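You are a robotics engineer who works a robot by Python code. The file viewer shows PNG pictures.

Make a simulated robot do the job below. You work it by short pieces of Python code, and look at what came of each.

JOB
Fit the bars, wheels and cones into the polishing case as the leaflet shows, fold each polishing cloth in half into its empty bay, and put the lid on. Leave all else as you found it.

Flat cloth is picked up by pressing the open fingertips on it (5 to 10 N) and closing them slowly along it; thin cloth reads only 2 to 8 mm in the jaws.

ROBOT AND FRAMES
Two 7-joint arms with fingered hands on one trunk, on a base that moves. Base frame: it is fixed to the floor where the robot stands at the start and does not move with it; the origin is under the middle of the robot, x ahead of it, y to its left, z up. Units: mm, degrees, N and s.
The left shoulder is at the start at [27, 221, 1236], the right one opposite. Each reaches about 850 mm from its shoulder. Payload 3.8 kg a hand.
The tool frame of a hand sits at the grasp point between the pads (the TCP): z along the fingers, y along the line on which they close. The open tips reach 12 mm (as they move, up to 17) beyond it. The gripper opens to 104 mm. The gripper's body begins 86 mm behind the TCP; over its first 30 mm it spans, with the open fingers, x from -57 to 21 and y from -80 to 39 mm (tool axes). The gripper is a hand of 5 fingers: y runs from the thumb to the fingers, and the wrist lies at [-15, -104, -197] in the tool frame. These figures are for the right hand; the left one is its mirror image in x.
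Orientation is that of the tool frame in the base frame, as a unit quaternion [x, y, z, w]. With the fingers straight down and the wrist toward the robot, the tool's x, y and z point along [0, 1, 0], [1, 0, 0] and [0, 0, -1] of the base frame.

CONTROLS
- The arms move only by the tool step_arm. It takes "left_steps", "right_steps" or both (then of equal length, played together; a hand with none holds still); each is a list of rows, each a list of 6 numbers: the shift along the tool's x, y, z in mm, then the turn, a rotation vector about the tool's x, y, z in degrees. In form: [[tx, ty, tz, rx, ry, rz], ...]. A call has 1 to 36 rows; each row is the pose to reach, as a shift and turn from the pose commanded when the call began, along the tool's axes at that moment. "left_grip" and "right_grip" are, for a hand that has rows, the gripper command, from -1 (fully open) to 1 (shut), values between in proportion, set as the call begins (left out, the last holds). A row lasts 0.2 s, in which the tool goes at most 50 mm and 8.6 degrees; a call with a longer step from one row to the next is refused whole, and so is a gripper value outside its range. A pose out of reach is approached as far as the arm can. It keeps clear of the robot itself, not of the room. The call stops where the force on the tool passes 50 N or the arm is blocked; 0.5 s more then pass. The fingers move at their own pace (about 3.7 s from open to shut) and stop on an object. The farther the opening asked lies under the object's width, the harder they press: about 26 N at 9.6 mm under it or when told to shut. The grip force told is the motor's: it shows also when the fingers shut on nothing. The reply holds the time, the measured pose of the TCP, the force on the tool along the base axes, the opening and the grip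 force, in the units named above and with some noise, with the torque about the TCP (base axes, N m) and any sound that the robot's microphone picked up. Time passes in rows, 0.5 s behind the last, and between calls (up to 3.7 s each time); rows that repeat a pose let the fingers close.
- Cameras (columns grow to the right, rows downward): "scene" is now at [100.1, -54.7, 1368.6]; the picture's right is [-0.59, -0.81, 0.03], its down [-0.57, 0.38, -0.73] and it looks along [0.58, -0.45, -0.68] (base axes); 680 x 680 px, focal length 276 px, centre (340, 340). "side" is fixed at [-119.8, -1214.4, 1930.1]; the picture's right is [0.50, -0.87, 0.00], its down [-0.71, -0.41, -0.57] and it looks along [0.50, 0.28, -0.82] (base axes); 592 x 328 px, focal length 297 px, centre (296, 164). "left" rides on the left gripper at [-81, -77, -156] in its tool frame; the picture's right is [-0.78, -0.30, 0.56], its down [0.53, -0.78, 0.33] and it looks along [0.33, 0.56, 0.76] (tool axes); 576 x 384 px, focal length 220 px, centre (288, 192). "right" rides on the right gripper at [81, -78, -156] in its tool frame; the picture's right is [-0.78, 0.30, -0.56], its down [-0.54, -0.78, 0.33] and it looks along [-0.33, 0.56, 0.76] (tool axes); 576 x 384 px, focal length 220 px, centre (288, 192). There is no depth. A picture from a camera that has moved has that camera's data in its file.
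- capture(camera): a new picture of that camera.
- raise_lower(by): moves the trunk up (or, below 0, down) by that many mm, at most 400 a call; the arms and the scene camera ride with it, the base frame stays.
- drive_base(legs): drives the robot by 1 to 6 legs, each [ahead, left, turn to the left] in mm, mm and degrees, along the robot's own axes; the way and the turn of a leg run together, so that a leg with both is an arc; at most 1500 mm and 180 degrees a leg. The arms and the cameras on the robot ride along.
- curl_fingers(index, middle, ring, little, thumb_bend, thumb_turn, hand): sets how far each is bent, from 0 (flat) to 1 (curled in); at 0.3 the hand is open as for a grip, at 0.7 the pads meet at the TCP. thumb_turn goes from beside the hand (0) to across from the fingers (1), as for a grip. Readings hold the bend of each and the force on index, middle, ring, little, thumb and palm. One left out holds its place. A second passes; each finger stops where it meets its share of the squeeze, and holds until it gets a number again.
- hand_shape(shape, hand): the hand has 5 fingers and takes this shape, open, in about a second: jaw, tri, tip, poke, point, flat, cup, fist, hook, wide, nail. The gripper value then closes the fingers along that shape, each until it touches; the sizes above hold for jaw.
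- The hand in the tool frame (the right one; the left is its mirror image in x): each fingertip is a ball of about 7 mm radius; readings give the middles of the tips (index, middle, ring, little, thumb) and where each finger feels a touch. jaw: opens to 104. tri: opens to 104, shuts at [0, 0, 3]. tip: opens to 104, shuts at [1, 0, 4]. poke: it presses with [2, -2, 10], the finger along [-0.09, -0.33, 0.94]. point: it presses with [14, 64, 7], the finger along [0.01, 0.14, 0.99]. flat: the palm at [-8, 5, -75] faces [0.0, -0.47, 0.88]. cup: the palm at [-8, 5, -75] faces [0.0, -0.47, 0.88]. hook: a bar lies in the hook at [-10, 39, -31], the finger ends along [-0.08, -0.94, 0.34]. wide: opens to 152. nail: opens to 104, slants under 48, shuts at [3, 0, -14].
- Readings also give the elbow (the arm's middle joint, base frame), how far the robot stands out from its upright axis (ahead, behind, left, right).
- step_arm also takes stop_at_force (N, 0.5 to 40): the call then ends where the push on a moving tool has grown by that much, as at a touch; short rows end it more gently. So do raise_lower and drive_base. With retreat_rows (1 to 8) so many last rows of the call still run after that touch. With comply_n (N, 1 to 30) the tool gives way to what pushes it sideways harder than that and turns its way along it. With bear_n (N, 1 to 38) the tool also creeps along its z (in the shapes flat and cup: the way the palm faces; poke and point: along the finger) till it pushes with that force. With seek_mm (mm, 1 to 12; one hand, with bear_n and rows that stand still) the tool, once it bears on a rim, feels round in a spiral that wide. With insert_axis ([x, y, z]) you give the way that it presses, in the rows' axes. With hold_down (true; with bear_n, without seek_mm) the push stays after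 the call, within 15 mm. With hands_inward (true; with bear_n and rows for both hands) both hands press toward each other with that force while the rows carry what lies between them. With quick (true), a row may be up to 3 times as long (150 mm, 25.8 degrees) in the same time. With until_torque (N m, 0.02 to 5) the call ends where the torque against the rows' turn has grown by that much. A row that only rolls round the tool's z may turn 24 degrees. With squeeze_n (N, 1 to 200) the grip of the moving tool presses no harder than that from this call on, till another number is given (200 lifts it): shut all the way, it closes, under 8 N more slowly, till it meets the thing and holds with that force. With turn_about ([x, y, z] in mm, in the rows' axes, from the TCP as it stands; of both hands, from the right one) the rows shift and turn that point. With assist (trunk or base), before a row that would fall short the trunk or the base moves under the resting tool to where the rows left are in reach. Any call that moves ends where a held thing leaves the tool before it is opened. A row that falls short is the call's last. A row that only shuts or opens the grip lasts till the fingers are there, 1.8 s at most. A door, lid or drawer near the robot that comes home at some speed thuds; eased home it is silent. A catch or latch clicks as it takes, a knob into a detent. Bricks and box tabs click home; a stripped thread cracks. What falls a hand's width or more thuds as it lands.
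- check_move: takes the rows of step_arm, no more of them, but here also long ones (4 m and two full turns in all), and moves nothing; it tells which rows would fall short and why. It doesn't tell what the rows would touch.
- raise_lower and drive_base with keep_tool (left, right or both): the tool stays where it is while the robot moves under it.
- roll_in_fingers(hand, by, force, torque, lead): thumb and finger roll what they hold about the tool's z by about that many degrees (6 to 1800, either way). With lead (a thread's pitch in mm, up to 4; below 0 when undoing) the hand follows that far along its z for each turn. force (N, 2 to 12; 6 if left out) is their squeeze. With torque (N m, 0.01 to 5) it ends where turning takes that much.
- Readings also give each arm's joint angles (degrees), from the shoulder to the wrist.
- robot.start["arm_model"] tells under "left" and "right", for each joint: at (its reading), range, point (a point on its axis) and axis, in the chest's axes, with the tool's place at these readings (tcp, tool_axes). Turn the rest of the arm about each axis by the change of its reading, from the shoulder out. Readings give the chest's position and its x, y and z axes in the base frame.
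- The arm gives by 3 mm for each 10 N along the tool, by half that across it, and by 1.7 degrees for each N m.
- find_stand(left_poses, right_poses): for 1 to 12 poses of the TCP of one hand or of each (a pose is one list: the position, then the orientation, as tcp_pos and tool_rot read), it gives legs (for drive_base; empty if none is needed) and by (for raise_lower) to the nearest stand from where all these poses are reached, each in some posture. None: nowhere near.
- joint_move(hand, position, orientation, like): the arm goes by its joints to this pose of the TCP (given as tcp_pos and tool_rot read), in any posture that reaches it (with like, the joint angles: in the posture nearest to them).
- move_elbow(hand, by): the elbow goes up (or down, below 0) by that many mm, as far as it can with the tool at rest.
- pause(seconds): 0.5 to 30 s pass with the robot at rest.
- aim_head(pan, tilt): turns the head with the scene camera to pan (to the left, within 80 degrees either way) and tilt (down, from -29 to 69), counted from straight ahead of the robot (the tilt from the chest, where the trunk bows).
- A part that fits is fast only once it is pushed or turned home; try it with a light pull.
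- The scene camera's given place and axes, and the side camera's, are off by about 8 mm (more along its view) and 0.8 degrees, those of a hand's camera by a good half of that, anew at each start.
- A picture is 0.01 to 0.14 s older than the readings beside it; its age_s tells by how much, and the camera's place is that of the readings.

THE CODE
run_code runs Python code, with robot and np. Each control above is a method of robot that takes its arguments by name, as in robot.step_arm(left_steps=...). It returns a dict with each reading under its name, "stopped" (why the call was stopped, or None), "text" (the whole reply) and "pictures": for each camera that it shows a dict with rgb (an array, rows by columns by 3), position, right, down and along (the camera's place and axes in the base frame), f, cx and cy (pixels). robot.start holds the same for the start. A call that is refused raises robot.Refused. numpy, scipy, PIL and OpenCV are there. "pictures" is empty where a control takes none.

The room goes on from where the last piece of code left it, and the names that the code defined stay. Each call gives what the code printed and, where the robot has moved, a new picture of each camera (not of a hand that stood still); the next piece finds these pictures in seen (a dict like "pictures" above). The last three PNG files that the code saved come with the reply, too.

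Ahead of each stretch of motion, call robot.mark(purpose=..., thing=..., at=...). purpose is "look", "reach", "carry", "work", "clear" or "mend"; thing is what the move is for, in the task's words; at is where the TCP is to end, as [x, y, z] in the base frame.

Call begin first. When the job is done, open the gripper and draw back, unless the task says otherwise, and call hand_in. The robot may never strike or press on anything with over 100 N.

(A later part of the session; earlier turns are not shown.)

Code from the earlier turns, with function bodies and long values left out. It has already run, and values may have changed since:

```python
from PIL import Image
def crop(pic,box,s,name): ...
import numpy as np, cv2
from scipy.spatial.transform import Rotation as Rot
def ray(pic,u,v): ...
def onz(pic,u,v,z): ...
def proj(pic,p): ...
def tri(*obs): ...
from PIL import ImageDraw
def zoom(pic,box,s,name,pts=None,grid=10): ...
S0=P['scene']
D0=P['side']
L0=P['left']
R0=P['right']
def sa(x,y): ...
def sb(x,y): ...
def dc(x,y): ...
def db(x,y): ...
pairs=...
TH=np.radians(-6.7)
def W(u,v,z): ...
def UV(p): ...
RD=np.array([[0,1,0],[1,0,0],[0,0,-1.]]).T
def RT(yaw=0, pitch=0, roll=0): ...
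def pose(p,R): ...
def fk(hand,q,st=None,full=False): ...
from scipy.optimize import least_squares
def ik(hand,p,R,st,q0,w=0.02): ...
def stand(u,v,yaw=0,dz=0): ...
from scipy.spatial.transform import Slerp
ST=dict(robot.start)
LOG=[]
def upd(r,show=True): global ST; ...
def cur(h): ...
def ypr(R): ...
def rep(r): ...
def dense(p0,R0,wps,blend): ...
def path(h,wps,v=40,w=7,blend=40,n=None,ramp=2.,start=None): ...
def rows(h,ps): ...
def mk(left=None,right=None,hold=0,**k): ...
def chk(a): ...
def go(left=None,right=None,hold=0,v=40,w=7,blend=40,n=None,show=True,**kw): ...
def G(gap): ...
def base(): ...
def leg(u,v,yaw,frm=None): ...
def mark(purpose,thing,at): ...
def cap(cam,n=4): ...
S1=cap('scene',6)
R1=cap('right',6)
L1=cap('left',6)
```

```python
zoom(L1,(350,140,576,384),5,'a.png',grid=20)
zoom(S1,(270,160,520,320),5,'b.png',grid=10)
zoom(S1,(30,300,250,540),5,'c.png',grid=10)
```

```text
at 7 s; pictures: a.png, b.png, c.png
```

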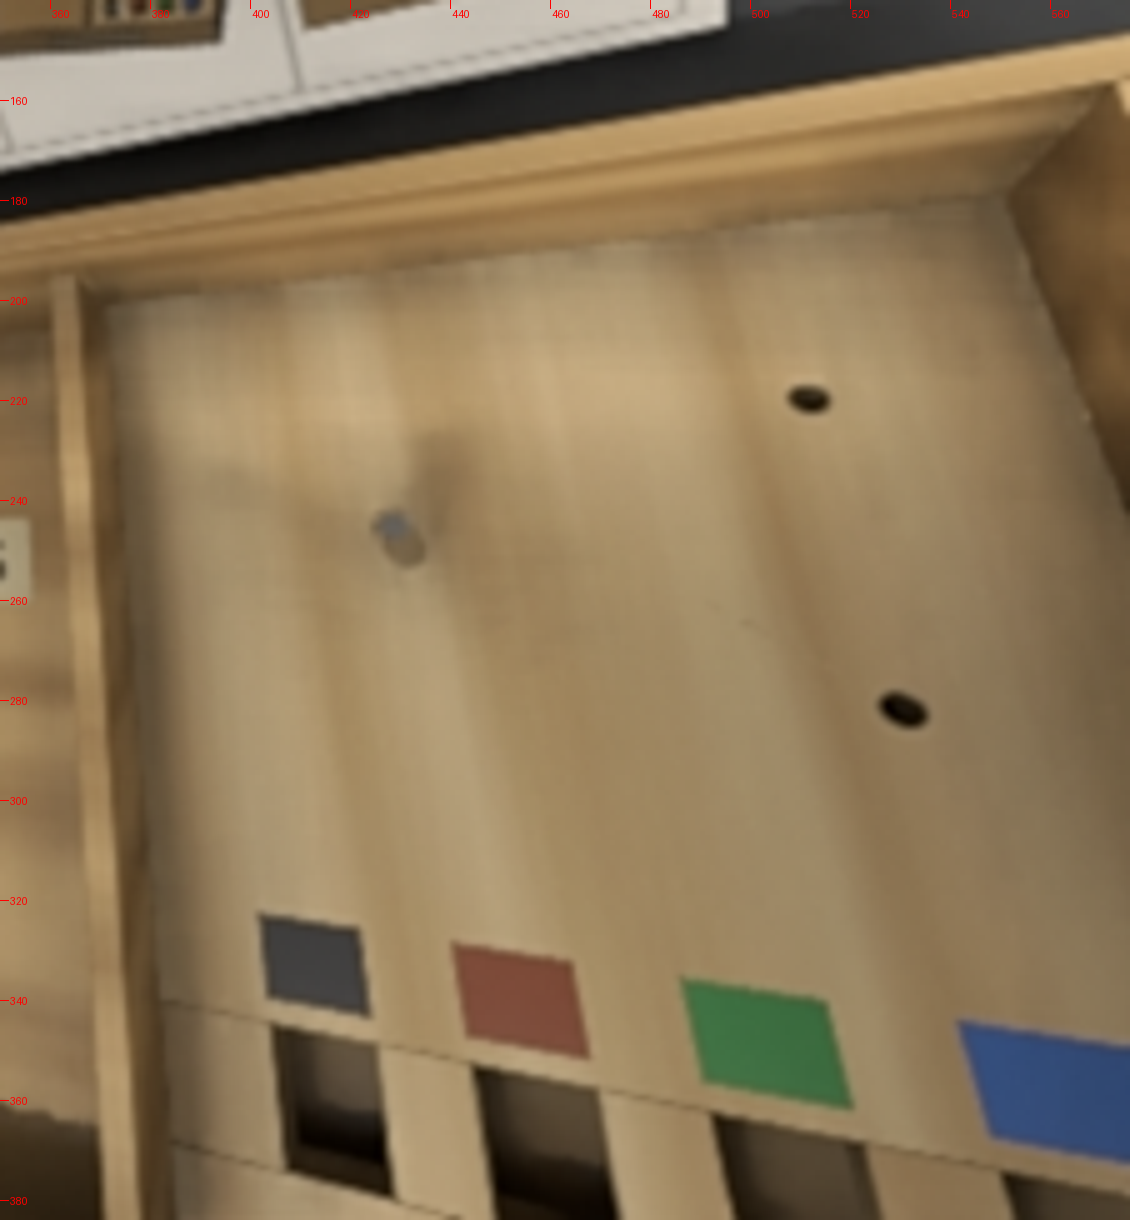

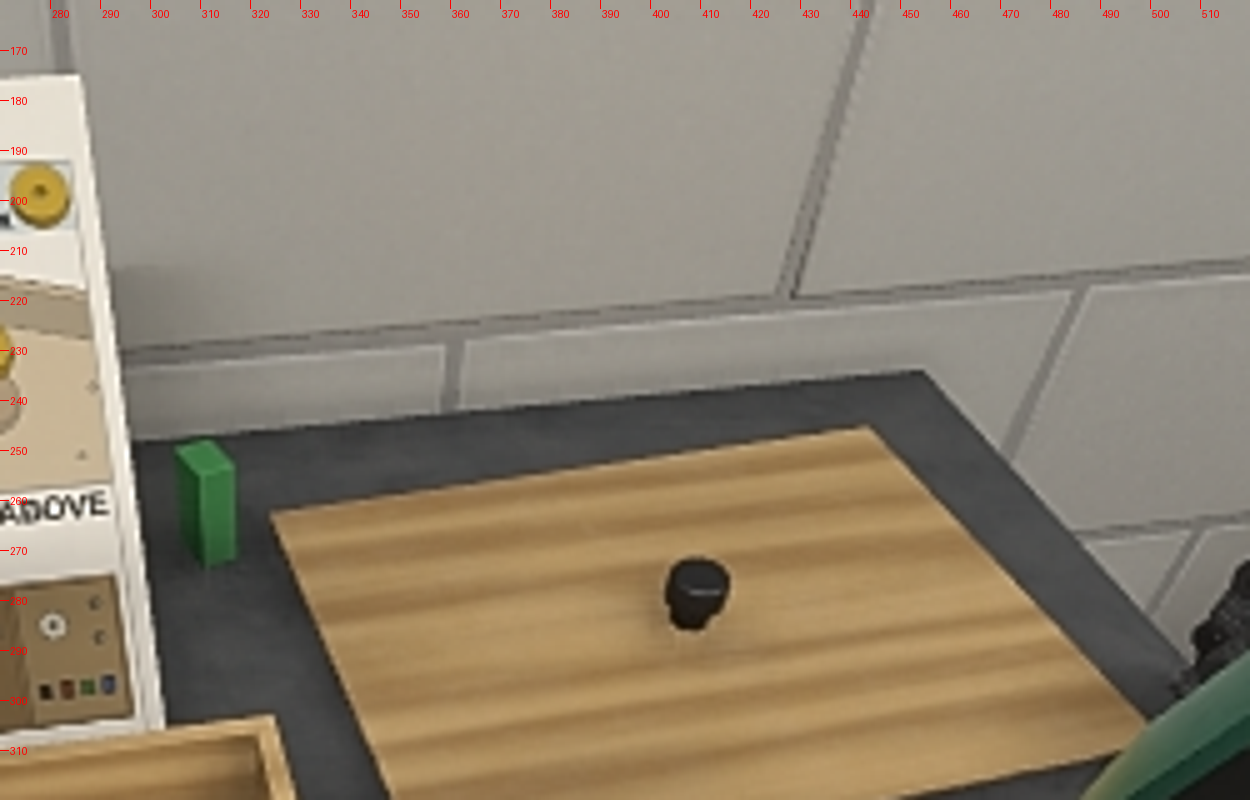

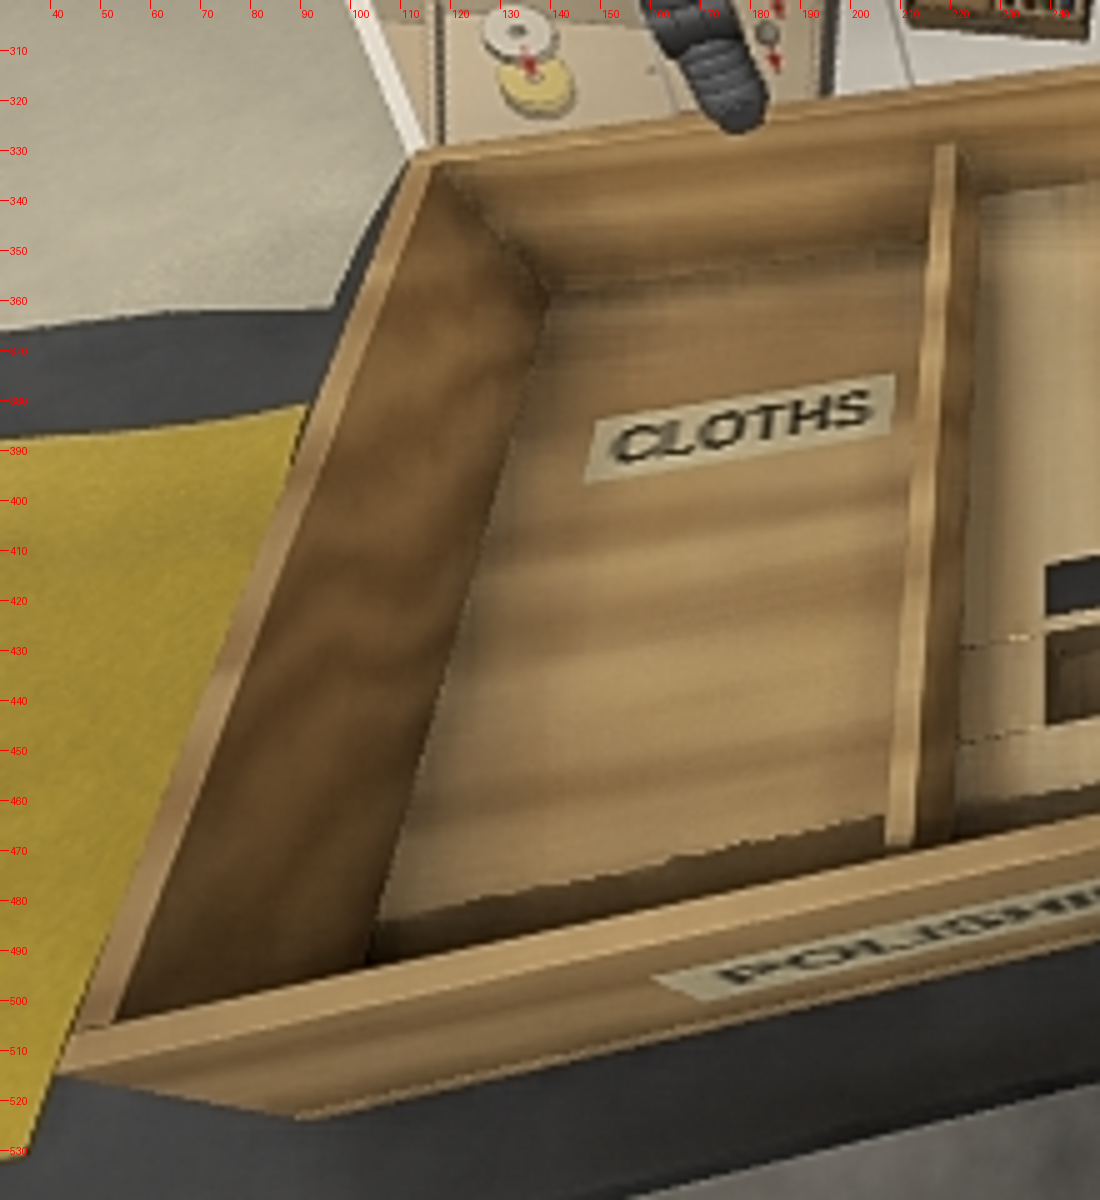

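```python
from scipy.sparse import lil_matrix
PICS={}
def reg(name,pic,cam):
    pic=dict(pic); pic['cam']=cam; PICS[name]=pic; return pic
for n,p,c in (('S0',S0,'scene'),('D0',D0,'side'),('L0',L0,'left'),('R0',R0,'right'),('S1',S1,'scene'),('L1',L1,'left'),('R1',R1,'right')): reg(n,p,c)
OBS={}
def ob(name,pn,u,v): OBS.setdefault(name,{})[pn]=(u,v)
def obz(pn,box,s,d):
    for k,(x,y) in d.items(): ob(k,pn,box[0]+x/s,box[1]+y/s)
for k,v in pairs.items():
    if k in('knob','red top','cone far tip','cone near tip','case bot nl','sock blue','sock green','sock red'): continue
    for pic,u,vv in v:
        pn=[n for n,p in (('S0',S0),('D0',D0),('L0',L0),('R0',R0)) if p is pic][0]
        if k=='case top nl' and pn=='R0': continue
        ob(k,pn,u,vv)
obz('D0',(280,100),7,{'lid nl':(340,572),'lid fl':(556,244),'yellow':(140,863),'white':(305,929),'brown':(646,907),'hole far':(165,466),'hole near':(97,547),'stand a':(694,1078),'stand b':(858,964),'stand c':(919,1031),'stand d':(748,1148)})
obz('S1',(200,290),5,{'hole far':(527,272),'hole near':(553,410),'spindle top':(294,298),'spindle bot':(319,374),'case top fr':(624,66),'case top nr':(817,772),'div far':(96,195),
 'yellow':(982,706),'white':(1195,599),
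 'pK fl':(194,617),'pK fr':(263,601),'pK nr':(266,652),'pK nl':(194,668),'pR fl':(320,592),'pR fr':(389,579),'pR nr':(393,628),'pR nl':(323,642),
 'pG fl':(444,568),'pG fr':(510,556),'pG nr':(516,604),'pG nl':(449,619),'pB fl':(562,546),'pB fr':(626,535),'pB nr':(636,583),'pB nl':(570,596),
 'sK fl':(194,684),'sK fr':(267,671),'sK nr':(271,762),'sK nl':(194,776),'sR fl':(325,659),'sR fr':(394,645),'sR nr':(402,735),'sR nl':(329,748),
 'sG fl':(451,634),'sG fr':(520,621),'sG nr':(531,708),'sG nl':(461,722),'sB fl':(574,612),'sB fr':(639,599),'sB nr':(656,683),'sB nl':(587,696),
 'B nl':(816,402),'B nr':(866,385),'B fr':(829,329),'B fl':(779,345),'B nl b':(801,487),
 'K nl':(793,267),'K nr':(845,255),'K fr':(819,202),'K fl':(769,214),
 'R nl':(1168,262),'R nr':(1220,270),'R fr':(1224,218),'R fl':(1174,211),'R nl b':(1128,347),'R nr b':(1177,356)})
obz('S1',(270,160),5,{'lid fl':(270,513),'lid fr':(869,426),'leaf tr':(80,74),'G nl':(202,478),'G nr':(236,470),'G fr':(211,440),'G fl':(175,448),'G nl b':(205,568),'G nr b':(237,560),'knob':(698,577),'table fr':(922,370)})
obz('S1',(30,300),5,{'case top nl':(53,1074),'case top fl':(417,152),'be nr':(333,307),'bay fl':(550,297),'lab fl':(596,421),'lab fr':(894,374),'lab nr':(892,432),'lab nl':(584,484)})
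obz('L1',(350,140),5,{'hole far':(809,399),'hole near':(903,710),'spindle top':(391,526),'spindle bot':(407,551),'div far':(63,277),
 'pK fl':(257,911),'pK fr':(360,928),'pK nr':(372,1019),'pK nl':(266,998),'pR fl':(451,941),'pR fr':(573,962),'pR nr':(591,1060),'pR nl':(466,1037),
 'pG fl':(680,976),'pG fr':(827,1001),'pG nr':(854,1110),'pG nl':(702,1082),'pB fl':(956,1020),'pB nl':(989,1137),
 'sK fl':(270,1022),'sK fr':(377,1044),'sK nr':(395,1197),'sK nl':(286,1171),'sR fl':(471,1064),'sR fr':(597,1088),'sG fl':(709,1111),'sG fr':(864,1142),'sB fl':(1000,1171)})
obz('L1',(180,0),3.5,{'G nl':(1152,71),'G nr':(1217,33),'G fr':(1163,1),'G nl b':(1126,189),'G nr b':(1183,160),'lid fl':(1242,74),'leaf tl':(35,235),'leaf br':(1105,507),'leaf bl':(319,663)})
obz('R1',(0,0),3.5,{'lid nl':(595,189),'lid fl':(977,133),'lid nr':(1124,840),'white':(161,547),'brown':(787,726),'knob':(1067,405),
 'B nr':(267,73),'B fr':(358,61),'B fl':(303,3),'B nl':(205,13),'B nr b':(296,227),'B fr b':(370,207),'B nl b':(238,174),
 'K nr':(504,105),'K fr':(571,95),'K fl':(528,50),'K nl':(459,56),'K nr b':(499,235),'K fr b':(556,222),
 'R nl':(650,424),'R fl':(736,437),'R fr':(741,488),'R nr':(654,479),'R nr b':(623,559),'R fr b':(700,563),
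 'G nr':(974,28),'G nr b':(928,115),'G nl b':(905,89),'stand a':(759,978),'stand b':(1009,879),'stand d':(792,1111),'cone near tip':(899,1012),'cone far tip':(1043,942)})
obz('S0',(500,170),6,{'cone near tip':(487,536),'cone far tip':(416,490)})
obz('S0',(350,220),5,{'knob':(664,112)})
ob('knob','D0',280+758/7,100+520/7)
ob('table fr','D0',180+1153/4,40+528/4)
ob('leaf bl','S0',100+724/3,250+153/3)
def zgroup(k):
    if k[:2] in('or','ye','pi','be') and k!='yellow': return 'table'
    if k.endswith(' b') and k[0] in 'BKRG' or k in('table fr','table nl'): return 'table'
    if k[0] in 'BKRG' and len(k)==4: return 'bartop'
    if k[0] in 'ps' and k[1] in 'KRGB' or k in('hole far','hole near','spindle bot'): return 'insert'
    if k.startswith('case top'): return 'rim'
    if k.startswith('lid '): return 'lid'
    if k.startswith('stand '): return 'stand'
    if k in('yellow','white','brown'): return 'wheel'
    if k.startswith('lab ') or k.startswith('bay '): return 'bay'
    return None
def camR(p): 
    M=np.array([p['right'],p['down'],p['along']]).T; U,_,Vt=np.linalg.svd(M); return U@Vt
MOUNT={c:np.zeros(6) for c in('scene','side','left','right')}; PERT={}
def corr(p,m=None,e=None):
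    m=MOUNT[p['cam']] if m is None else m; e=np.zeros(6) if e is None else e
    R=camR(p); pos=np.array(p['position'])+R@m[:3]+e[:3]
    R2=Rot.from_rotvec(np.radians(e[3:])).as_matrix()@R@Rot.from_rotvec(np.radians(m[3:])).as_matrix()
    o=dict(p); o.update(position=pos,right=R2[:,0],down=R2[:,1],along=R2[:,2]); return o
def CP(n): return corr(PICS[n],None,PERT.get(n))
ZFIX={}
FING=[]  # (cam, point in nominal camera frame, u, v, f,cx,cy)
def ba(verbose=True):
    global PT,ZG
    cams=list(MOUNT); pn=list(PICS)
    names=[k for k in OBS if len(OBS[k])>1]
    gs=sorted({zgroup(k) for k in names}-{None})
    p0=np.array([tri(*[(CP(n),*uv) for n,uv in OBS[k].items()])[0] for k in names])
    g0=[np.median([p0[i,2] for i,k in enumerate(names) if zgroup(k)==g]) for g in gs]
    x0=np.r_[np.concatenate([MOUNT[c] for c in cams]),np.concatenate([PERT.get(n,np.zeros(6)) for n in pn]),p0.ravel(),g0]
    a=24;b=a+6*len(pn);c=b+3*len(names)
    idx={n:[(i,OBS[k][n]) for i,k in enumerate(names) if n in OBS[k]] for n in pn}
    gi=[(i,gs.index(zgroup(k))) for i,k in enumerate(names) if zgroup(k)]
    ms={'scene':[5,5,8,.5,.5,.5],'side':[5,5,10,.5,.5,.5],'left':[3,3,4,.3,.3,.3],'right':[3,3,4,.3,.3,.3]}
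    es={'scene':[.8,.8,.8,.1,.1,.1],'side':[.1,.1,.1,.01,.01,.01],'left':[2.5,2.5,2.5,.3,.3,.3],'right':[2,2,2,.25,.25,.25]}
    def f(x,detail=False):
        M=x[:a].reshape(-1,6);E=x[a:b].reshape(-1,6);X=x[b:c].reshape(-1,3);Z=x[c:];res=[];det={}
        for j,n in enumerate(pn):
            p=corr(PICS[n],M[cams.index(PICS[n]['cam'])],E[j])
            if idx[n]:
                q=(X[[i for i,_ in idx[n]]]-p['position'])@np.array([p['right'],p['down'],p['along']]).T
                d=q[:,:2]/q[:,2:]*p['f']+[p['cx'],p['cy']]-np.array([uv for _,uv in idx[n]])
                res.append(d.ravel()/.4)
                if detail: det[n]=[(names[i],d[t]) for t,(i,_) in enumerate(idx[n])]
            res.append(E[j]/es[PICS[n]['cam']])
        for j,cn in enumerate(cams): res.append(M[j]/ms[cn])
        for cn,pc,u,v in FING:
            m=M[cams.index(cn)]; q=Rot.from_rotvec(np.radians(m[3:])).as_matrix().T@(pc-m[:3])
            res.append((q[:2]/q[2]*219.8+[288,192]-[u,v])/.8)
        res.append(np.array([(X[i,2]-Z[g])/.6 for i,g in gi]))
        res.append(np.array([(Z[gs.index(g)]-z)/1. for g,z in ZFIX.items()]))
        return det if detail else np.concatenate(res)
    r=least_squares(f,x0,loss='soft_l1',f_scale=2.,max_nfev=30); x=r.x
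    for j,cn in enumerate(cams): MOUNT[cn]=x[:a].reshape(-1,6)[j]
    for j,n in enumerate(pn): PERT[n]=x[a:b].reshape(-1,6)[j]
    PT={k:x[b:c].reshape(-1,3)[i] for i,k in enumerate(names)}; ZG=dict(zip(gs,x[c:]))
    for k in OBS:
        if len(OBS[k])==1 and zgroup(k) in ZG:
            (n,uv),=OBS[k].items(); PT[k]=onz(CP(n),*uv,ZG[zgroup(k)])
    if verbose:
        for cn in cams: print(cn,MOUNT[cn][:3],np.round(MOUNT[cn][3:],2).tolist())
        for n,d in f(x,True).items(): print(n,'rms %.2f'%np.sqrt(np.mean([e**2 for _,e in d])) if d else '',UV(PERT[n][:3]),np.round(PERT[n][3:],2).tolist(),[(k,np.round(e,1).tolist()) for k,e in d if np.linalg.norm(e)>1.3])
        print({k:round(v,1) for k,v in ZG.items()})
ba()
for k in sorted(PT): print(k,UV(PT[k]),end='; ')
```

```text
scene [ 2.3  4.2 11.9] [0.23, -0.08, -0.03]
side [-1.4 -3.9 -0.3] [-0.29, 0.18, -0.06]
left [ 3.6 -2.9 -4.2] [-0.8, 0.1, 0.01]
right [-2.1 -1.3 -3.1] [-0.54, 0.16, 0.52]
S0 rms 0.25 [-0.1 -0.   0.1] [0.01, 0.05, 0.03] []
D0 rms 0.38 [0. 0. 0.] [-0.0, 0.0, -0.0] [('lid nr', [-1.6, -0.2])]
L0 rms 0.23 [ 0.1 -0.1 -0.3] [-0.08, 0.27, 0.16] []
R0 rms 0.50 [-1.5  0.5  0.7] [0.04, 0.02, -0.15] []
S1 rms 0.23 [ 0.1  0.  -0.3] [-0.0, -0.06, -0.03] []
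L1 rms 0.09 [ 1.2 -3.4  0.9] [0.09, 0.24, 0.07] []
R1 rms 0.21 [ 0.8  1.  -0.4] [-0.06, 0.03, -0.29] []
{'bartop': np.float64(913.5), 'insert': np.float64(887.7), 'lid': np.float64(863.3), 'rim': np.float64(945.7), 'stand': np.float64(879.8), 'table': np.float64(854.2), 'wheel': np.float64(867.1)}
B fl [ 538.8 -916.3  913.5]; B fr [ 542.5 -937.6  913.4]; B fr b [ 541.6 -939.   854.2]; B nl [ 510.5 -922.9  913.8]; B nl b [ 509.2 -922.3  854.3]; B nr [ 514.7 -943.7  913.7]; B nr b [ 514.5 -944.8  854.2]; G fl [ 925.9 -871.7  913.5]; G fr [ 932.5 -892.3  913.4]; G nl [ 897.3 -881.6  913.4]; G nl b [ 896.3 -881.4  854.1]; G nr [ 902.4 -901.3  914. ]; G nr b [ 901.3 -901.6  854. ]; K fl [ 604.  -929.6  913.1]; K fr [ 606.9 -950.9  913.8]; K fr b [ 606.4 -953.4  854.2]; K nl [ 576.7 -933.1  912.6]; K nr [ 579.  -954.7  913.3]; K nr b [ 579.7 -956.7  854.2]; R fl [  575.3 -1098.1   913.7]; R fr [  564.8 -1116.4   913.7]; R fr b [  564.1 -1117.4   854.2]; R nl [  549.6 -1083.8   913.6]; R nl b [  548.5 -1083.5   854.2]; R nr [  538.9 -1102.3   913.6]; R nr b [  538.6 -1103.    854.1]; be fl [ 943.1 -161.6  854.3]; be nl [ 688.3 -144.4  854.1]; be nr [ 677.4 -395.6  853.7]; brown [  545.7 -1195.2   867.1]; case top fl [ 666.5 -480.8  946. ]; case top fr [ 668.5 -879.9  946. ]; case top nl [ 367.9 -479.8  945.8]; case top nr [ 369.6 -880.8  945.2]; cone far tip [  550.1 -1314.1   920.1]; cone near tip [  493.9 -1291.5   918.8]; div far [ 658.4 -661.   921.1]; hole far [ 613.4 -827.9  887.9]; hole near [ 543.4 -828.1  887.7]; knob [  791.7 -1133.4   891.8]; leaf bl [ 731.  -418.8  856.9]; leaf tl [ 881.1 -416.6 1119.7]; leaf tr [ 881.3 -838.8 1118.4]; lid fl [ 928.4 -924.9  863.1]; lid fr [  956.6 -1323.9   863.5]; lid nl [ 627.7 -946.8  863.3]; lid nr [  658.  -1340.6   863.5]; or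 fl [629.7 136.1 854. ]; or fr [ 615.2 -112.6  854.4]; or nl [379.8 155.2 854.3]; or nr [363.2 -92.7 854. ]; pB fl [ 484.2 -822.4  887.8]; pB fr [ 484.3 -846.1  887.7]; pB nl [ 464.4 -822.2  887.8]; pB nr [ 464.8 -846.1  887.7]; pG fl [ 484.3 -779.5  887.7]; pG fr [ 484.  -803.3  887.8]; pG nl [ 464.3 -779.4  887.8]; pG nr [ 464.7 -803.2  887.9]; pK fl [ 483.7 -693.   887.5]; pK fr [ 483.8 -716.9  887.8]; pK nl [ 464.  -693.3  887.7]; pK nr [ 464.2 -717.2  888. ]; pR fl [ 483.9 -736.3  887.6]; pR fr [ 483.7 -760.3  887.8]; pR nl [ 464.2 -736.5  887.9]; pR nr [ 464.5 -760.2  887.9]; pi fr [938.2 -99.4 854.2]; pi nl [676.2 143.8 854.1]; pi nr [ 686.  -104.6  854.1]; sB fl [ 458.8 -822.4  887.5]; sB fr [ 458.6 -846.   887.7]; sB nl [ 427.5 -822.1  887.7]; sB nr [ 427.2 -845.9  887.7]; sG fl [ 458.9 -779.5  887.6]; sG fr [ 459.  -803.5  887.6]; sG nl [ 427.2 -779.6  887.7]; sG nr [ 427.2 -803.   887.7]; sK fl [ 458.6 -693.4  887.6]; sK fr [ 458.5 -717.3  887.5]; sK nl [ 427.1 -693.7  887.7]; sK nr [ 427.5 -717.1  887.3]; sR fl [ 458.5 -736.6  887.7]; sR fr [ 458.9 -760.2  887.7]; sR nl [ 427.3 -736.5  887.7]; sR nr [ 426.8 -760.1  887.7]; spindle bot [ 577.8 -740.2  887.7]; spindle top [ 578.  -739.6  936.9]; stand a [  477.1 -1260.4   879.8]; stand b [  578.9 -1302.    879.9]; stand c [  563.8 -1341.5   879.8]; stand d [  460.6 -1300.2   879.8]; table fr [ 1033.6 -1405.7   854.1]; table nl [328.4 184.4 854. ]; white [  425.2 -1053.    867.3]; ye fl [ 620.6 -151.5  854.4]; ye fr [ 626.2 -401.9  854.6]; ye nl [ 369.  -155.4  854.3]; ye nr [ 374.6 -405.   854. ]; yellow [ 403.8 -959.8  867.1];
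at 7 s; pictures: none, as the robot has not moved
```

```python
mark('reach','green bar',W(914,-887,905))
r=upd(robot.hand_shape(shape='tri',hand='right'))
print(r['right_fingertips'],r['right_bend'])
b=base()
def REL(x,y,z):
    b=base(); a=np.radians(b[2]); return W(b[0]+x*np.cos(a)-y*np.sin(a),b[1]+x*np.sin(a)+y*np.cos(a),z)
RG=RT(18,10)
a=mk(right=[(W(760,-1030,1000),RT(20,6)),(W(905,-897,958),RG)],left=[(REL(330,300,1090),RT(b[2]-20))],blend=80)
chk(a)
chk(mk(right=[(W(760,-1030,1000),RT(20,6)),(W(905,-897,958),RG),(W(914.5,-886.7,903),RG)],blend=20))
```

```text
t 7.9 stopped: None
  left uvz [ 569.3 -637.4 1096.4] ypr [25.1  0.4  0.1] F [-0.   0.1  0. ] gap 103.7 gf 0.1 ff [0.0, 0.1, 0.1, 0.0, 0.1, 0.0] q [ 92  20 -79 108  54 -97  82]
  right uvz [  516.8 -1250.   1001.3] ypr [25.8  0.5  0.2] F [ 0.1 -0.2  0.1] gap 102.1 gf 0.0 ff [0.0, 0.0, 0.0, 0.0, 0.0, 0.0] q [-36  23  84 118  79 -95 -39]
[[9.1, 58.3, 3.3], [-8.7, 58.9, 4.3], [-24.8, -6.7, -49.9], [-36.6, -8.9, -57.1], [0.5, -59.6, 2.0]] [0.31, 0.3, 0.92, 0.93, 0.3, 0.97]
16 rows: left hand would fall short: row 12, 13, 14, 15 (row 12: joint 4 at its end (1 is at the shoulder); short by 27.0 mm and 1.0 degrees; another posture of the arm reaches the last pose; with assist the robot looks for a place from which the rows are in reach)
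left fingertips at the last pose, as now bent (base frame): [[318.0, -424.0, 1088.0], [319.0, -407.0, 1087.0], [321.0, -390.0, 1091.0], [318.0, -375.0, 1110.0], [201.0, -415.0, 1089.0]]
right fingertips at the last pose, as now bent (base frame): [[849.0, -976.0, 966.0], [854.0, -993.0, 965.0], [784.0, -1024.0, 1006.0], [783.0, -1036.0, 1013.0], [737.0, -1008.0, 946.0]]
17 rows: every row is in reach
right fingertips at the last pose, as now bent (base frame): [[860.0, -967.0, 911.0], [864.0, -984.0, 910.0], [794.0, -1015.0, 951.0], [794.0, -1027.0, 958.0], [747.0, -998.0, 891.0]]
at 8 s; pictures: scene, side
```

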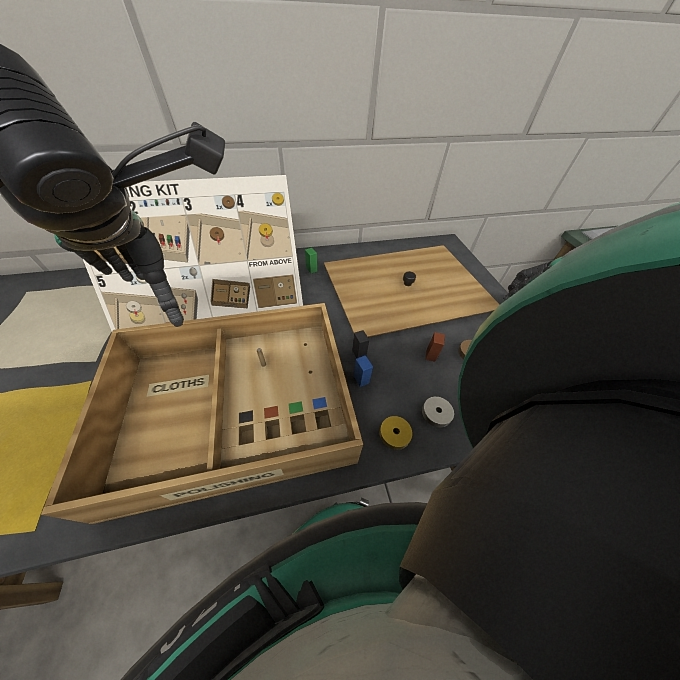

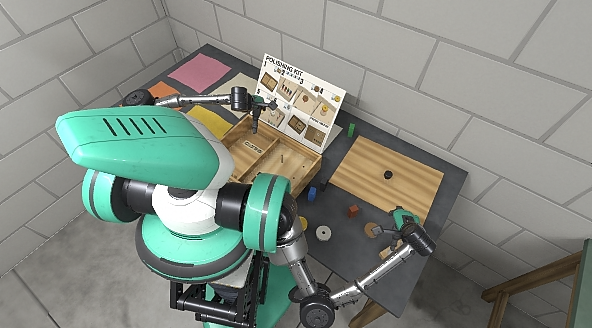

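```python
a=mk(right=[(W(760,-1030,1000),RT(20,6)),(W(908,-892,955),RG)],left=[(REL(440,300,1080),RT(b[2]-10))],blend=80)
c=chk(a)
if 'short' not in c['text']:
    r=upd(robot.step_arm(**a,right_grip=G(56)))
    print(r['right_fingertips'])
    R2=reg('R2',cap('right'),'right')
    zoom(R2,(200,120,400,320),6,'a.png',pts=[proj(corr(R2),PT[k]) for k in PT if k.startswith('G ')])
```

```text
16 rows: every row is in reach
left fingertips at the last pose, as now bent (base frame): [[423.0, -379.0, 1078.0], [421.0, -362.0, 1077.0], [419.0, -345.0, 1081.0], [414.0, -330.0, 1100.0], [306.0, -390.0, 1079.0]]
right fingertips at the last pose, as now bent (base frame): [[852.0, -971.0, 962.0], [857.0, -989.0, 962.0], [787.0, -1019.0, 1003.0], [787.0, -1032.0, 1010.0], [740.0, -1003.0, 943.0]]
t 11.5 stopped: None
  left uvz [ 406.4 -336.  1080.3] ypr [15.5 -0.   0.2] F [ 0.1 -0.5 -0.3] gap 103.7 gf 0.0 ff [0.0, 0.1, 0.0, 0.0, 0.1, 0.0] q [ 79  87 -68 126  76 -65  32]
  right uvz [ 908.4 -891.6  955.3] ypr [18.1  9.8 -0.2] F [-0.1 -0.   0.3] gap 55.1 gf 0.1 ff [0.1, 0.0, 0.0, 0.0, 0.0, 0.0] q [ 42  38 -14  71  34 -58   7]
  extra {"left joints allow a turn about the tool's z of": [190.0, -140.0], "right joints allow a turn about the tool's z of": [90.0, -60.0]}
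[[8.7, 35.3, 4.0], [-9.5, 34.9, 4.7], [-25.3, -7.1, -55.6], [-36.5, -7.6, -61.1], [-0.4, -36.8, 3.2]]
at 12 s; pictures: scene, right, left, side, a.png
```

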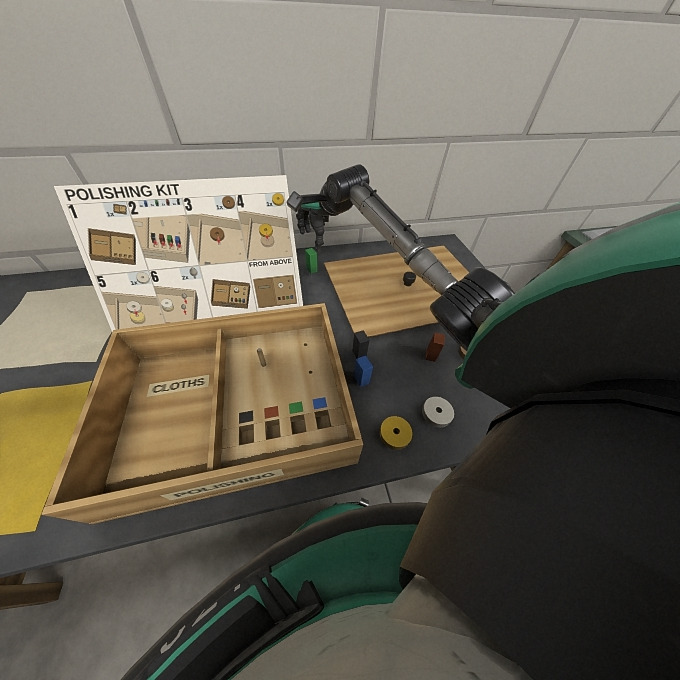

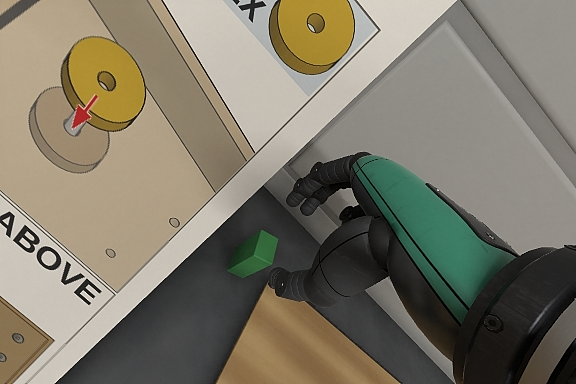

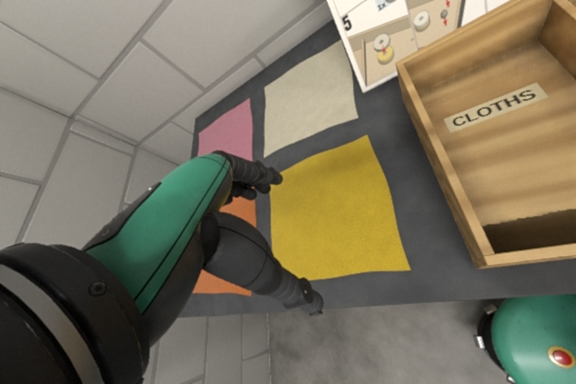

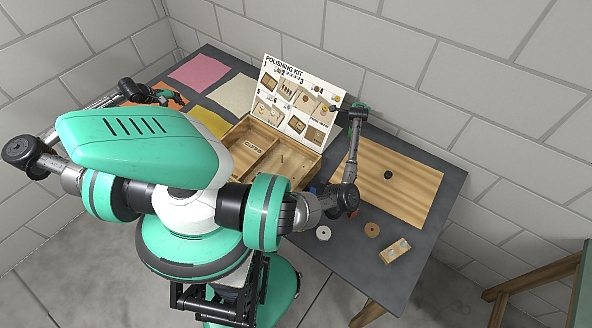

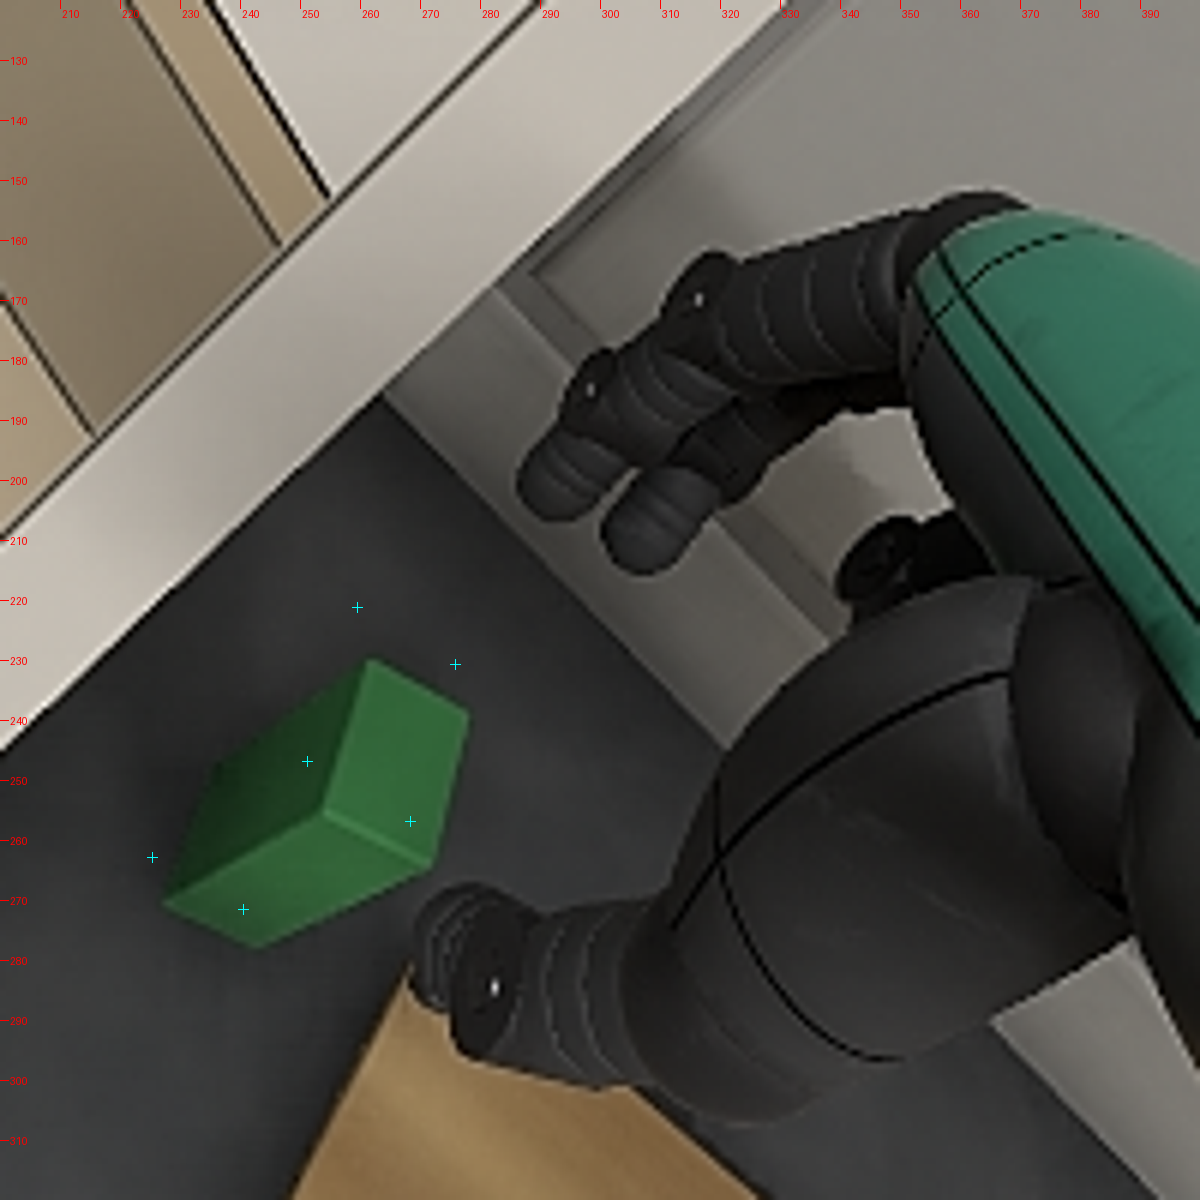

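```python
def tipsW(h,st=None):
    st=st or ST; p=np.array(st[h+'_tcp_pos']);R=Rot.from_quat(st[h+'_tool_rot']).as_matrix()
    return [p+R@np.array(t) for t in st[h+'_fingertips']]
p,R=cur('right')
CT={'right':(R.T@(R2['position']-p),R.T@camR(R2))}
print(CT['right'][0],np.round(CT['right'][1],4).tolist())
st=robot.start
for h,pic in (('right',R0),('left',L0)):
    p=np.array(st[h+'_tcp_pos']);R=Rot.from_quat(st[h+'_tool_rot']).as_matrix()
    CT[h]=(R.T@(pic['position']-p),R.T@camR(pic)); print(h,CT[h][0],np.round(CT[h][1],4).tolist())
def circ(pic,box,s,name,balls,pts=()):
    zoom(pic,box,s,name,pts=pts); im=Image.open(name); d=ImageDraw.Draw(im)
    for cp,b,rad,col in balls:
        q=b-cp['position']; dist=np.linalg.norm(q); n=q/dist; e1=np.cross(n,[0,0,1.]);e1/=np.linalg.norm(e1);e2=np.cross(n,e1)
        for t in np.linspace(0,2*np.pi,30):
            u,v=proj(cp,b+rad*(e1*np.cos(t)+e2*np.sin(t))); x,y=(u-box[0])*s,(v-box[1])*s; d.ellipse([x-1,y-1,x+1,y+1],fill=col)
    im.save(name)
def bright(pic,g=.6):
    o=dict(pic); o['rgb']=(255*(pic['rgb']/255.)**g).astype(np.uint8); return o
tw=tipsW('right')
circ(bright(R2),(250,180,330,300),9,'a.png',[(R2,t,7,(255,0,0)) for t in tw]+[(corr(R2),t,7,(0,255,255)) for t in tw])
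tw0=tipsW('right',robot.start)
circ(bright(R1),(245,160,345,335),6,'b.png',[(R0,t,7,(255,0,0)) for t in tw0]+[(corr(PICS['R0']),t,7,(0,255,255)) for t in tw0])
tl0=tipsW('left',robot.start)
circ(bright(L1),(240,160,340,335),6,'c.png',[(L0,t,7,(255,0,0)) for t in tl0]+[(corr(PICS['L0']),t,7,(0,255,255)) for t in tl0])
print([proj(R2,t) for t in tw])
```

```text
[  81.5  -77.6 -156.3] [[-0.7767, -0.5343, -0.3336], [0.2956, -0.7769, 0.556], [-0.5562, 0.3332, 0.7613]]
right [  81.   -77.9 -156.3] [[-0.7774, -0.5343, -0.332], [0.2961, -0.7765, 0.5562], [-0.5549, 0.3341, 0.7619]]
left [ -81.4  -77.9 -155.2] [[-0.7758, 0.5346, 0.3351], [-0.2959, -0.7774, 0.555], [0.5572, 0.3315, 0.7613]]
[array([288.8, 196.8]), array([302.7, 207.1]), array([357.4, 244. ]), array([374.6, 250.9]), array([271.3, 275.6])]
at 12 s; pictures: a.png, b.png, c.png
```

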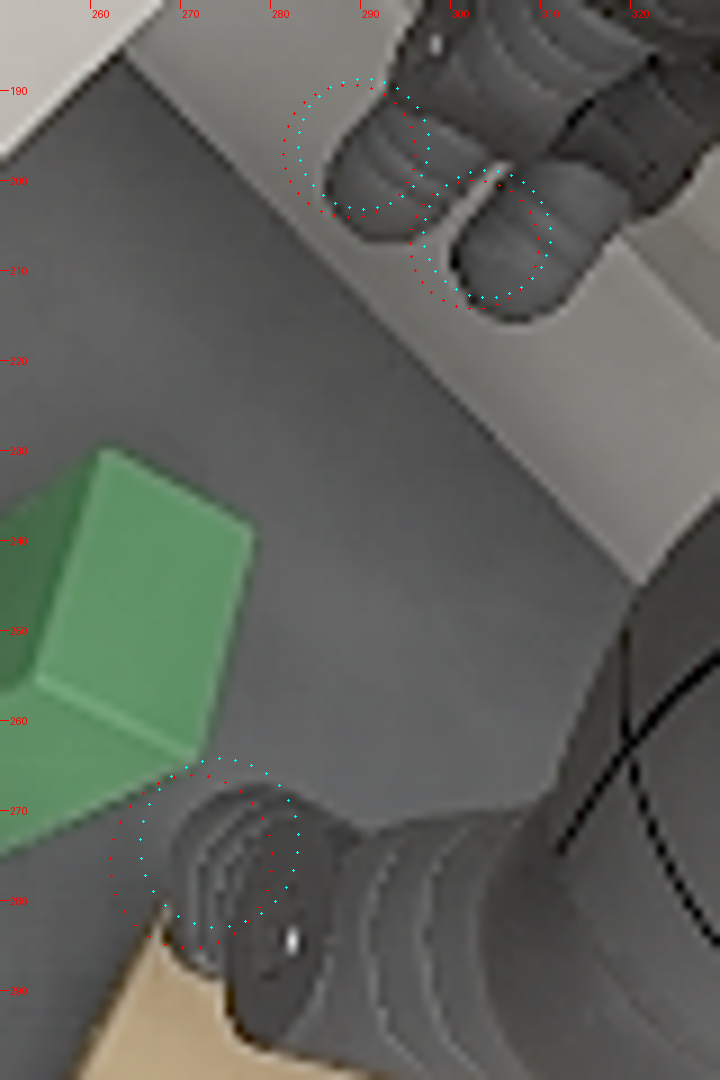

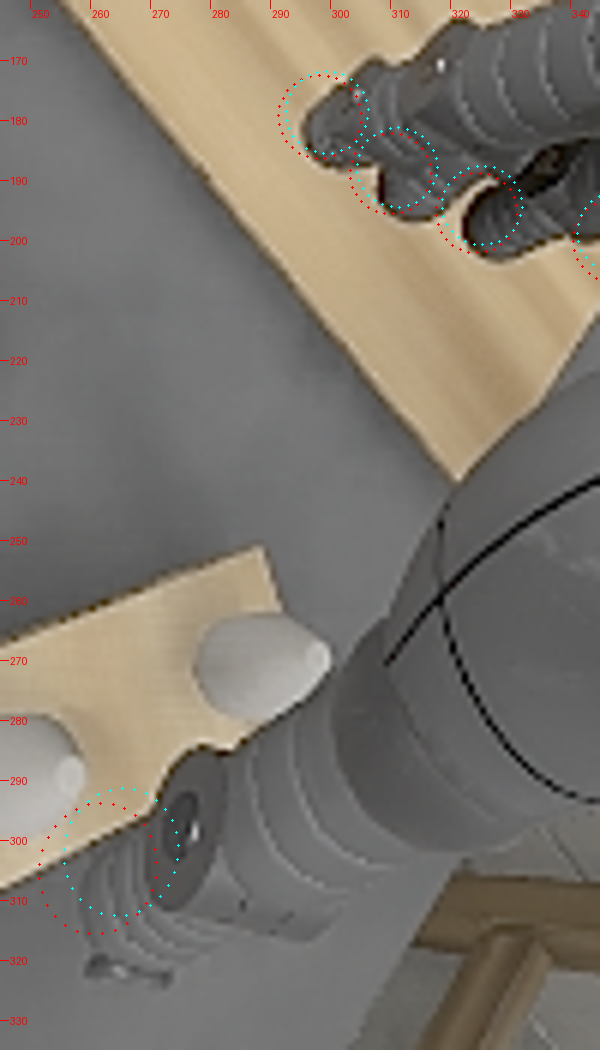

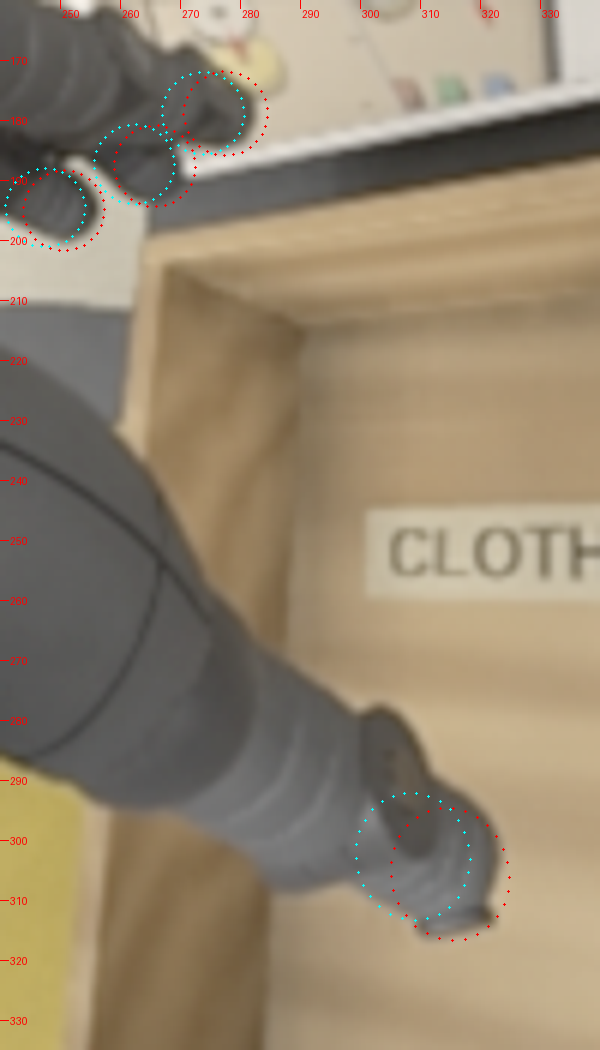

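```python
def orth(M): U,_,Vt=np.linalg.svd(M); return U@Vt
CT={'right':(np.array([81.2,-77.8,-156.]),orth(np.array([[-0.7767,-0.5344,-0.3335],[0.2958,-0.777,0.5558],[-0.5561,0.333,0.7614]])))}
CT['left']=(CT['right'][0]*[-1,1,1],orth(np.array([[-0.7767,0.5344,0.3335],[-0.2958,-0.777,0.5558],[0.5561,0.333,0.7614]])))
def fing(h,t,u,v): FING.append((h,CT[h][1].T@(np.array(t,float)-CT[h][0]),u,v))
FING.clear()
fing('right',[8.9,35.1,4.0],292.7,199.9);fing('right',[-9.2,35,4.7],307.0,209.0);fing('right',[-0.2,-36.3,3.2],276.8,279.5)
fing('right',[6,59,3],302.2,181.0);fing('right',[-11,59,4],314.3,190.0);fing('right',[-28,60,0],328.3,196.8)
fing('left',[-6,59,3],275.8,178.8);fing('left',[11,59,4],262.7,187.3);fing('left',[28,60,0],249,193.8)
obz('R2',(200,120),6,{'G nl':(322,813),'G nr':(432,867),'G fr':(471,713),'G fl':(370,658),'G nl b':(163,904),'G nr b':(259,948)})
ba()
def toolcam(h):
    m=MOUNT[h]; c,Rc=CT[h]; Rr=Rc@Rot.from_rotvec(np.radians(m[3:])).as_matrix()
    return dict(position=c+Rc@m[:3],right=Rr[:,0],down=Rr[:,1],along=Rr[:,2],f=219.8,cx=288.,cy=192.)
BAR=np.array([[-15,11,0],[-15,-11,0],[15,-11,0],[15,11,0],[-15,11,-60],[-15,-11,-60],[15,-11,-60],[15,11,-60]],float)
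BN=['nl','nr','fr','fl','nl b','nr b','fr b','fl b']
def fitbar(cp,obs,x0,free='xyzw'):
    def f(x):
        R=Rot.from_euler('z',x[3]+np.degrees(TH),degrees=True).as_matrix()
        return np.concatenate([proj(cp,W(*x[:3])+R@BAR[BN.index(k)])-uv for k,uv in obs.items()]+[[(x[2]-x0[2])*(0.05 if 'z' in free else 3)]])
    r=least_squares(f,x0); return r.x,np.sqrt(np.mean(r.fun**2))
o={k[2:]:v['R2'] for k,v in OBS.items() if k.startswith('G ') and 'R2' in v}
print(fitbar(corr(R2),o,[914,-887,914,18]),fitbar(corr(R2),o,[914,-887,914,18],'xy'))
```

```text
scene [ 0.4  4.3 14.8] [0.2, -0.05, 0.0]
side [-1.4 -4.   4.6] [-0.27, 0.17, -0.01]
left [ 2.5 -2.5 -1.6] [-0.83, 0.06, 0.02]
right [-4.4 -4.5  1.1] [-0.49, 0.16, 0.6]
S0 rms 0.25 [-0.1 -0.   0.2] [0.0, 0.04, 0.03] []
D0 rms 0.38 [0. 0. 0.] [-0.0, 0.0, -0.0] [('lid nr', [-1.6, -0.2])]
L0 rms 0.23 [ 1.  -1.4 -1. ] [-0.16, 0.27, 0.09] []
R0 rms 0.52 [-2.5 -0.2  0.8] [-0.04, 0.03, -0.24] []
S1 rms 0.24 [ 0.1  0.  -0.3] [0.0, -0.05, -0.03] []
L1 rms 0.13 [ 2.2 -4.8 -0.1] [0.08, 0.23, -0.0] []
R1 rms 0.20 [-0.7 -0.4  0.4] [-0.12, 0.06, -0.32] []
R2 rms 0.14 [0.8 3.8 0.3] [0.11, -0.07, 0.09] []
{'bartop': np.float64(911.9), 'insert': np.float64(886.0), 'lid': np.float64(861.6), 'rim': np.float64(943.9), 'stand': np.float64(877.4), 'table': np.float64(852.6), 'wheel': np.float64(865.6)}
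(array([ 913.6, -890.3,  910.7,   18.3]), np.float64(0.34367296040033635)) (array([ 911.7, -889.5,  914. ,   18.4]), np.float64(0.43501022461753547))
at 12 s; pictures: none, as the robot has not moved
```

```python
RG=RT(18.3,10)
r=go(right=[(W(913.3,-890.2,925),RG),(W(913.3,-890.2,902),RG)],v=20,blend=10,right_grip=G(46))
Z6=[0.]*6
r=upd(robot.step_arm(right_steps=[Z6],right_grip=1,squeeze_n=12))
print(r['text'])
R3=cap('right'); zoom(bright(R3,.8),(200,150,400,320),6,'a.png')
```

```text
t 13.1 stopped: None
  left uvz [ 406.7 -336.4 1080.3] ypr [15.5 -0.  -0. ] F [ 0.1 -0.6  0. ] gap 103.7 gf 0.2 ff [0.1, 0.0, 0.1, 0.1, 0.0, 0.0] q [ 79  87 -68 126  75 -65  32]
  right uvz [ 913.7 -890.1  901.7] ypr [18.1 10.3  0. ] F [-0.1 -0.2  0.1] gap 45.9 gf 0.1 ff [0.0, 0.1, 0.0, 0.0, 0.0, 0.1] q [ 40  35 -15  65  33 -50   6]
  extra {"right joints allow a turn about the tool's z of": [90.0, -50.0]}
t 14.8 stopped: None
  left uvz [ 406.7 -336.4 1080.3] ypr [15.5 -0.  -0. ] F [ 0.2 -0.6  0. ] gap 103.7 gf 0.1 ff [0.0, 0.0, 0.0, 0.0, 0.1, 0.0] q [ 79  87 -68 126  75 -65  32]
  right uvz [ 913.8 -890.2  901.9] ypr [18.1 10.3  0. ] F [-0.  -0.6  0.2] gap 25.7 gf 11.9 ff [5.5, 4.9, 0.0, 0.0, 10.3, 0.0] q [ 40  35 -15  65  33 -50   6]
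  extra {'left_mean force': [0.09, -0.54, -0.1], 'right_mean force': [-0.04, -0.36, 0.13], 'right_touch': [[7.9, 13.7, 2.5], [-8.8, 13.9, 3.8], None, None, [0.1, -17.3, 3.9]], "right joints allow a turn about the tool's z of": [90.0, -50.0]}
clock: 14.8
left_tcp_pos: [364.7, -381.6, 1080.3]
left_tool_rot: [0.651, 0.759, 0.0, 0.0]
left_ft_force: [0.1, -0.6, 0.0]
left_mean force: [0.09, -0.54, -0.1]
left_moment: [0.08, 0.01, 0.04]
left_finger_gap: 103.7
left_gripper_force: 0.1
left_shape: jaw
left_bend: [0.3, 0.3, 0.3, 0.3, 0.3, 0.97]
left_finger forces: [0.0, 0.0, 0.0, 0.0, 0.1, 0.0]
left_fingertips: [[-6.3, 57.9, 2.7], [10.5, 58.9, 4.1], [28.3, 59.5, 0.0], [42.8, 57.7, -19.2], [-0.3, -59.5, 2.0]]
left_joint angles: [78.9, 87.3, -67.6, 126.4, 75.4, -64.7, 32.3]
left_elbow: [-56.0, -297.1, 1237.0]
right_tcp_pos: [803.7, -990.7, 901.9]
right_tool_rot: [0.631, 0.771, 0.069, 0.057]
right_ft_force: [-0.1, -0.6, 0.2]
right_mean force: [-0.04, -0.36, 0.13]
right_moment: [0.07, 0.0, 0.05]
right_finger_gap: 25.7
right_gripper_force: 11.9
right_shape: tri
right_bend: [0.61, 0.61, 0.99, 0.99, 0.59, 1.0]
right_finger forces: [5.5, 4.9, 0.0, 0.0, 10.3, 0.0]
right_fingertips: [[9.6, 18.6, 3.7], [-8.3, 19.0, 3.1], [-25.7, -7.1, -61.0], [-36.3, -7.3, -66.0], [0.1, -21.8, 2.9]]
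right_touch: [[7.9, 13.7, 2.5], [-8.8, 13.9, 3.8], -, -, [0.1, -17.3, 3.9]]
right_joint angles: [39.8, 35.2, -15.0, 64.8, 33.2, -50.4, 5.6]
right_elbow: [349.8, -1104.0, 1058.0]
right joints allow a turn about the tool's z of: [90.0, -50.0]
trunk travel left (down, up): [-309.0, 147.0]
robot x, y, heading: [44.0, -807.0, 18.7]
stands out: [710.0, 340.0, 580.0, 480.0]
chest position: [30.7, -807.2, 1238.1]
chest axes: [[0.9451, 0.3214, -0.0586], [-0.322, 0.9468, 0.0], [0.0554, 0.0189, 0.9983]]
head pan, tilt: [-38.1, 48.0]
at 15 s; pictures: scene, right, side, a.png
```

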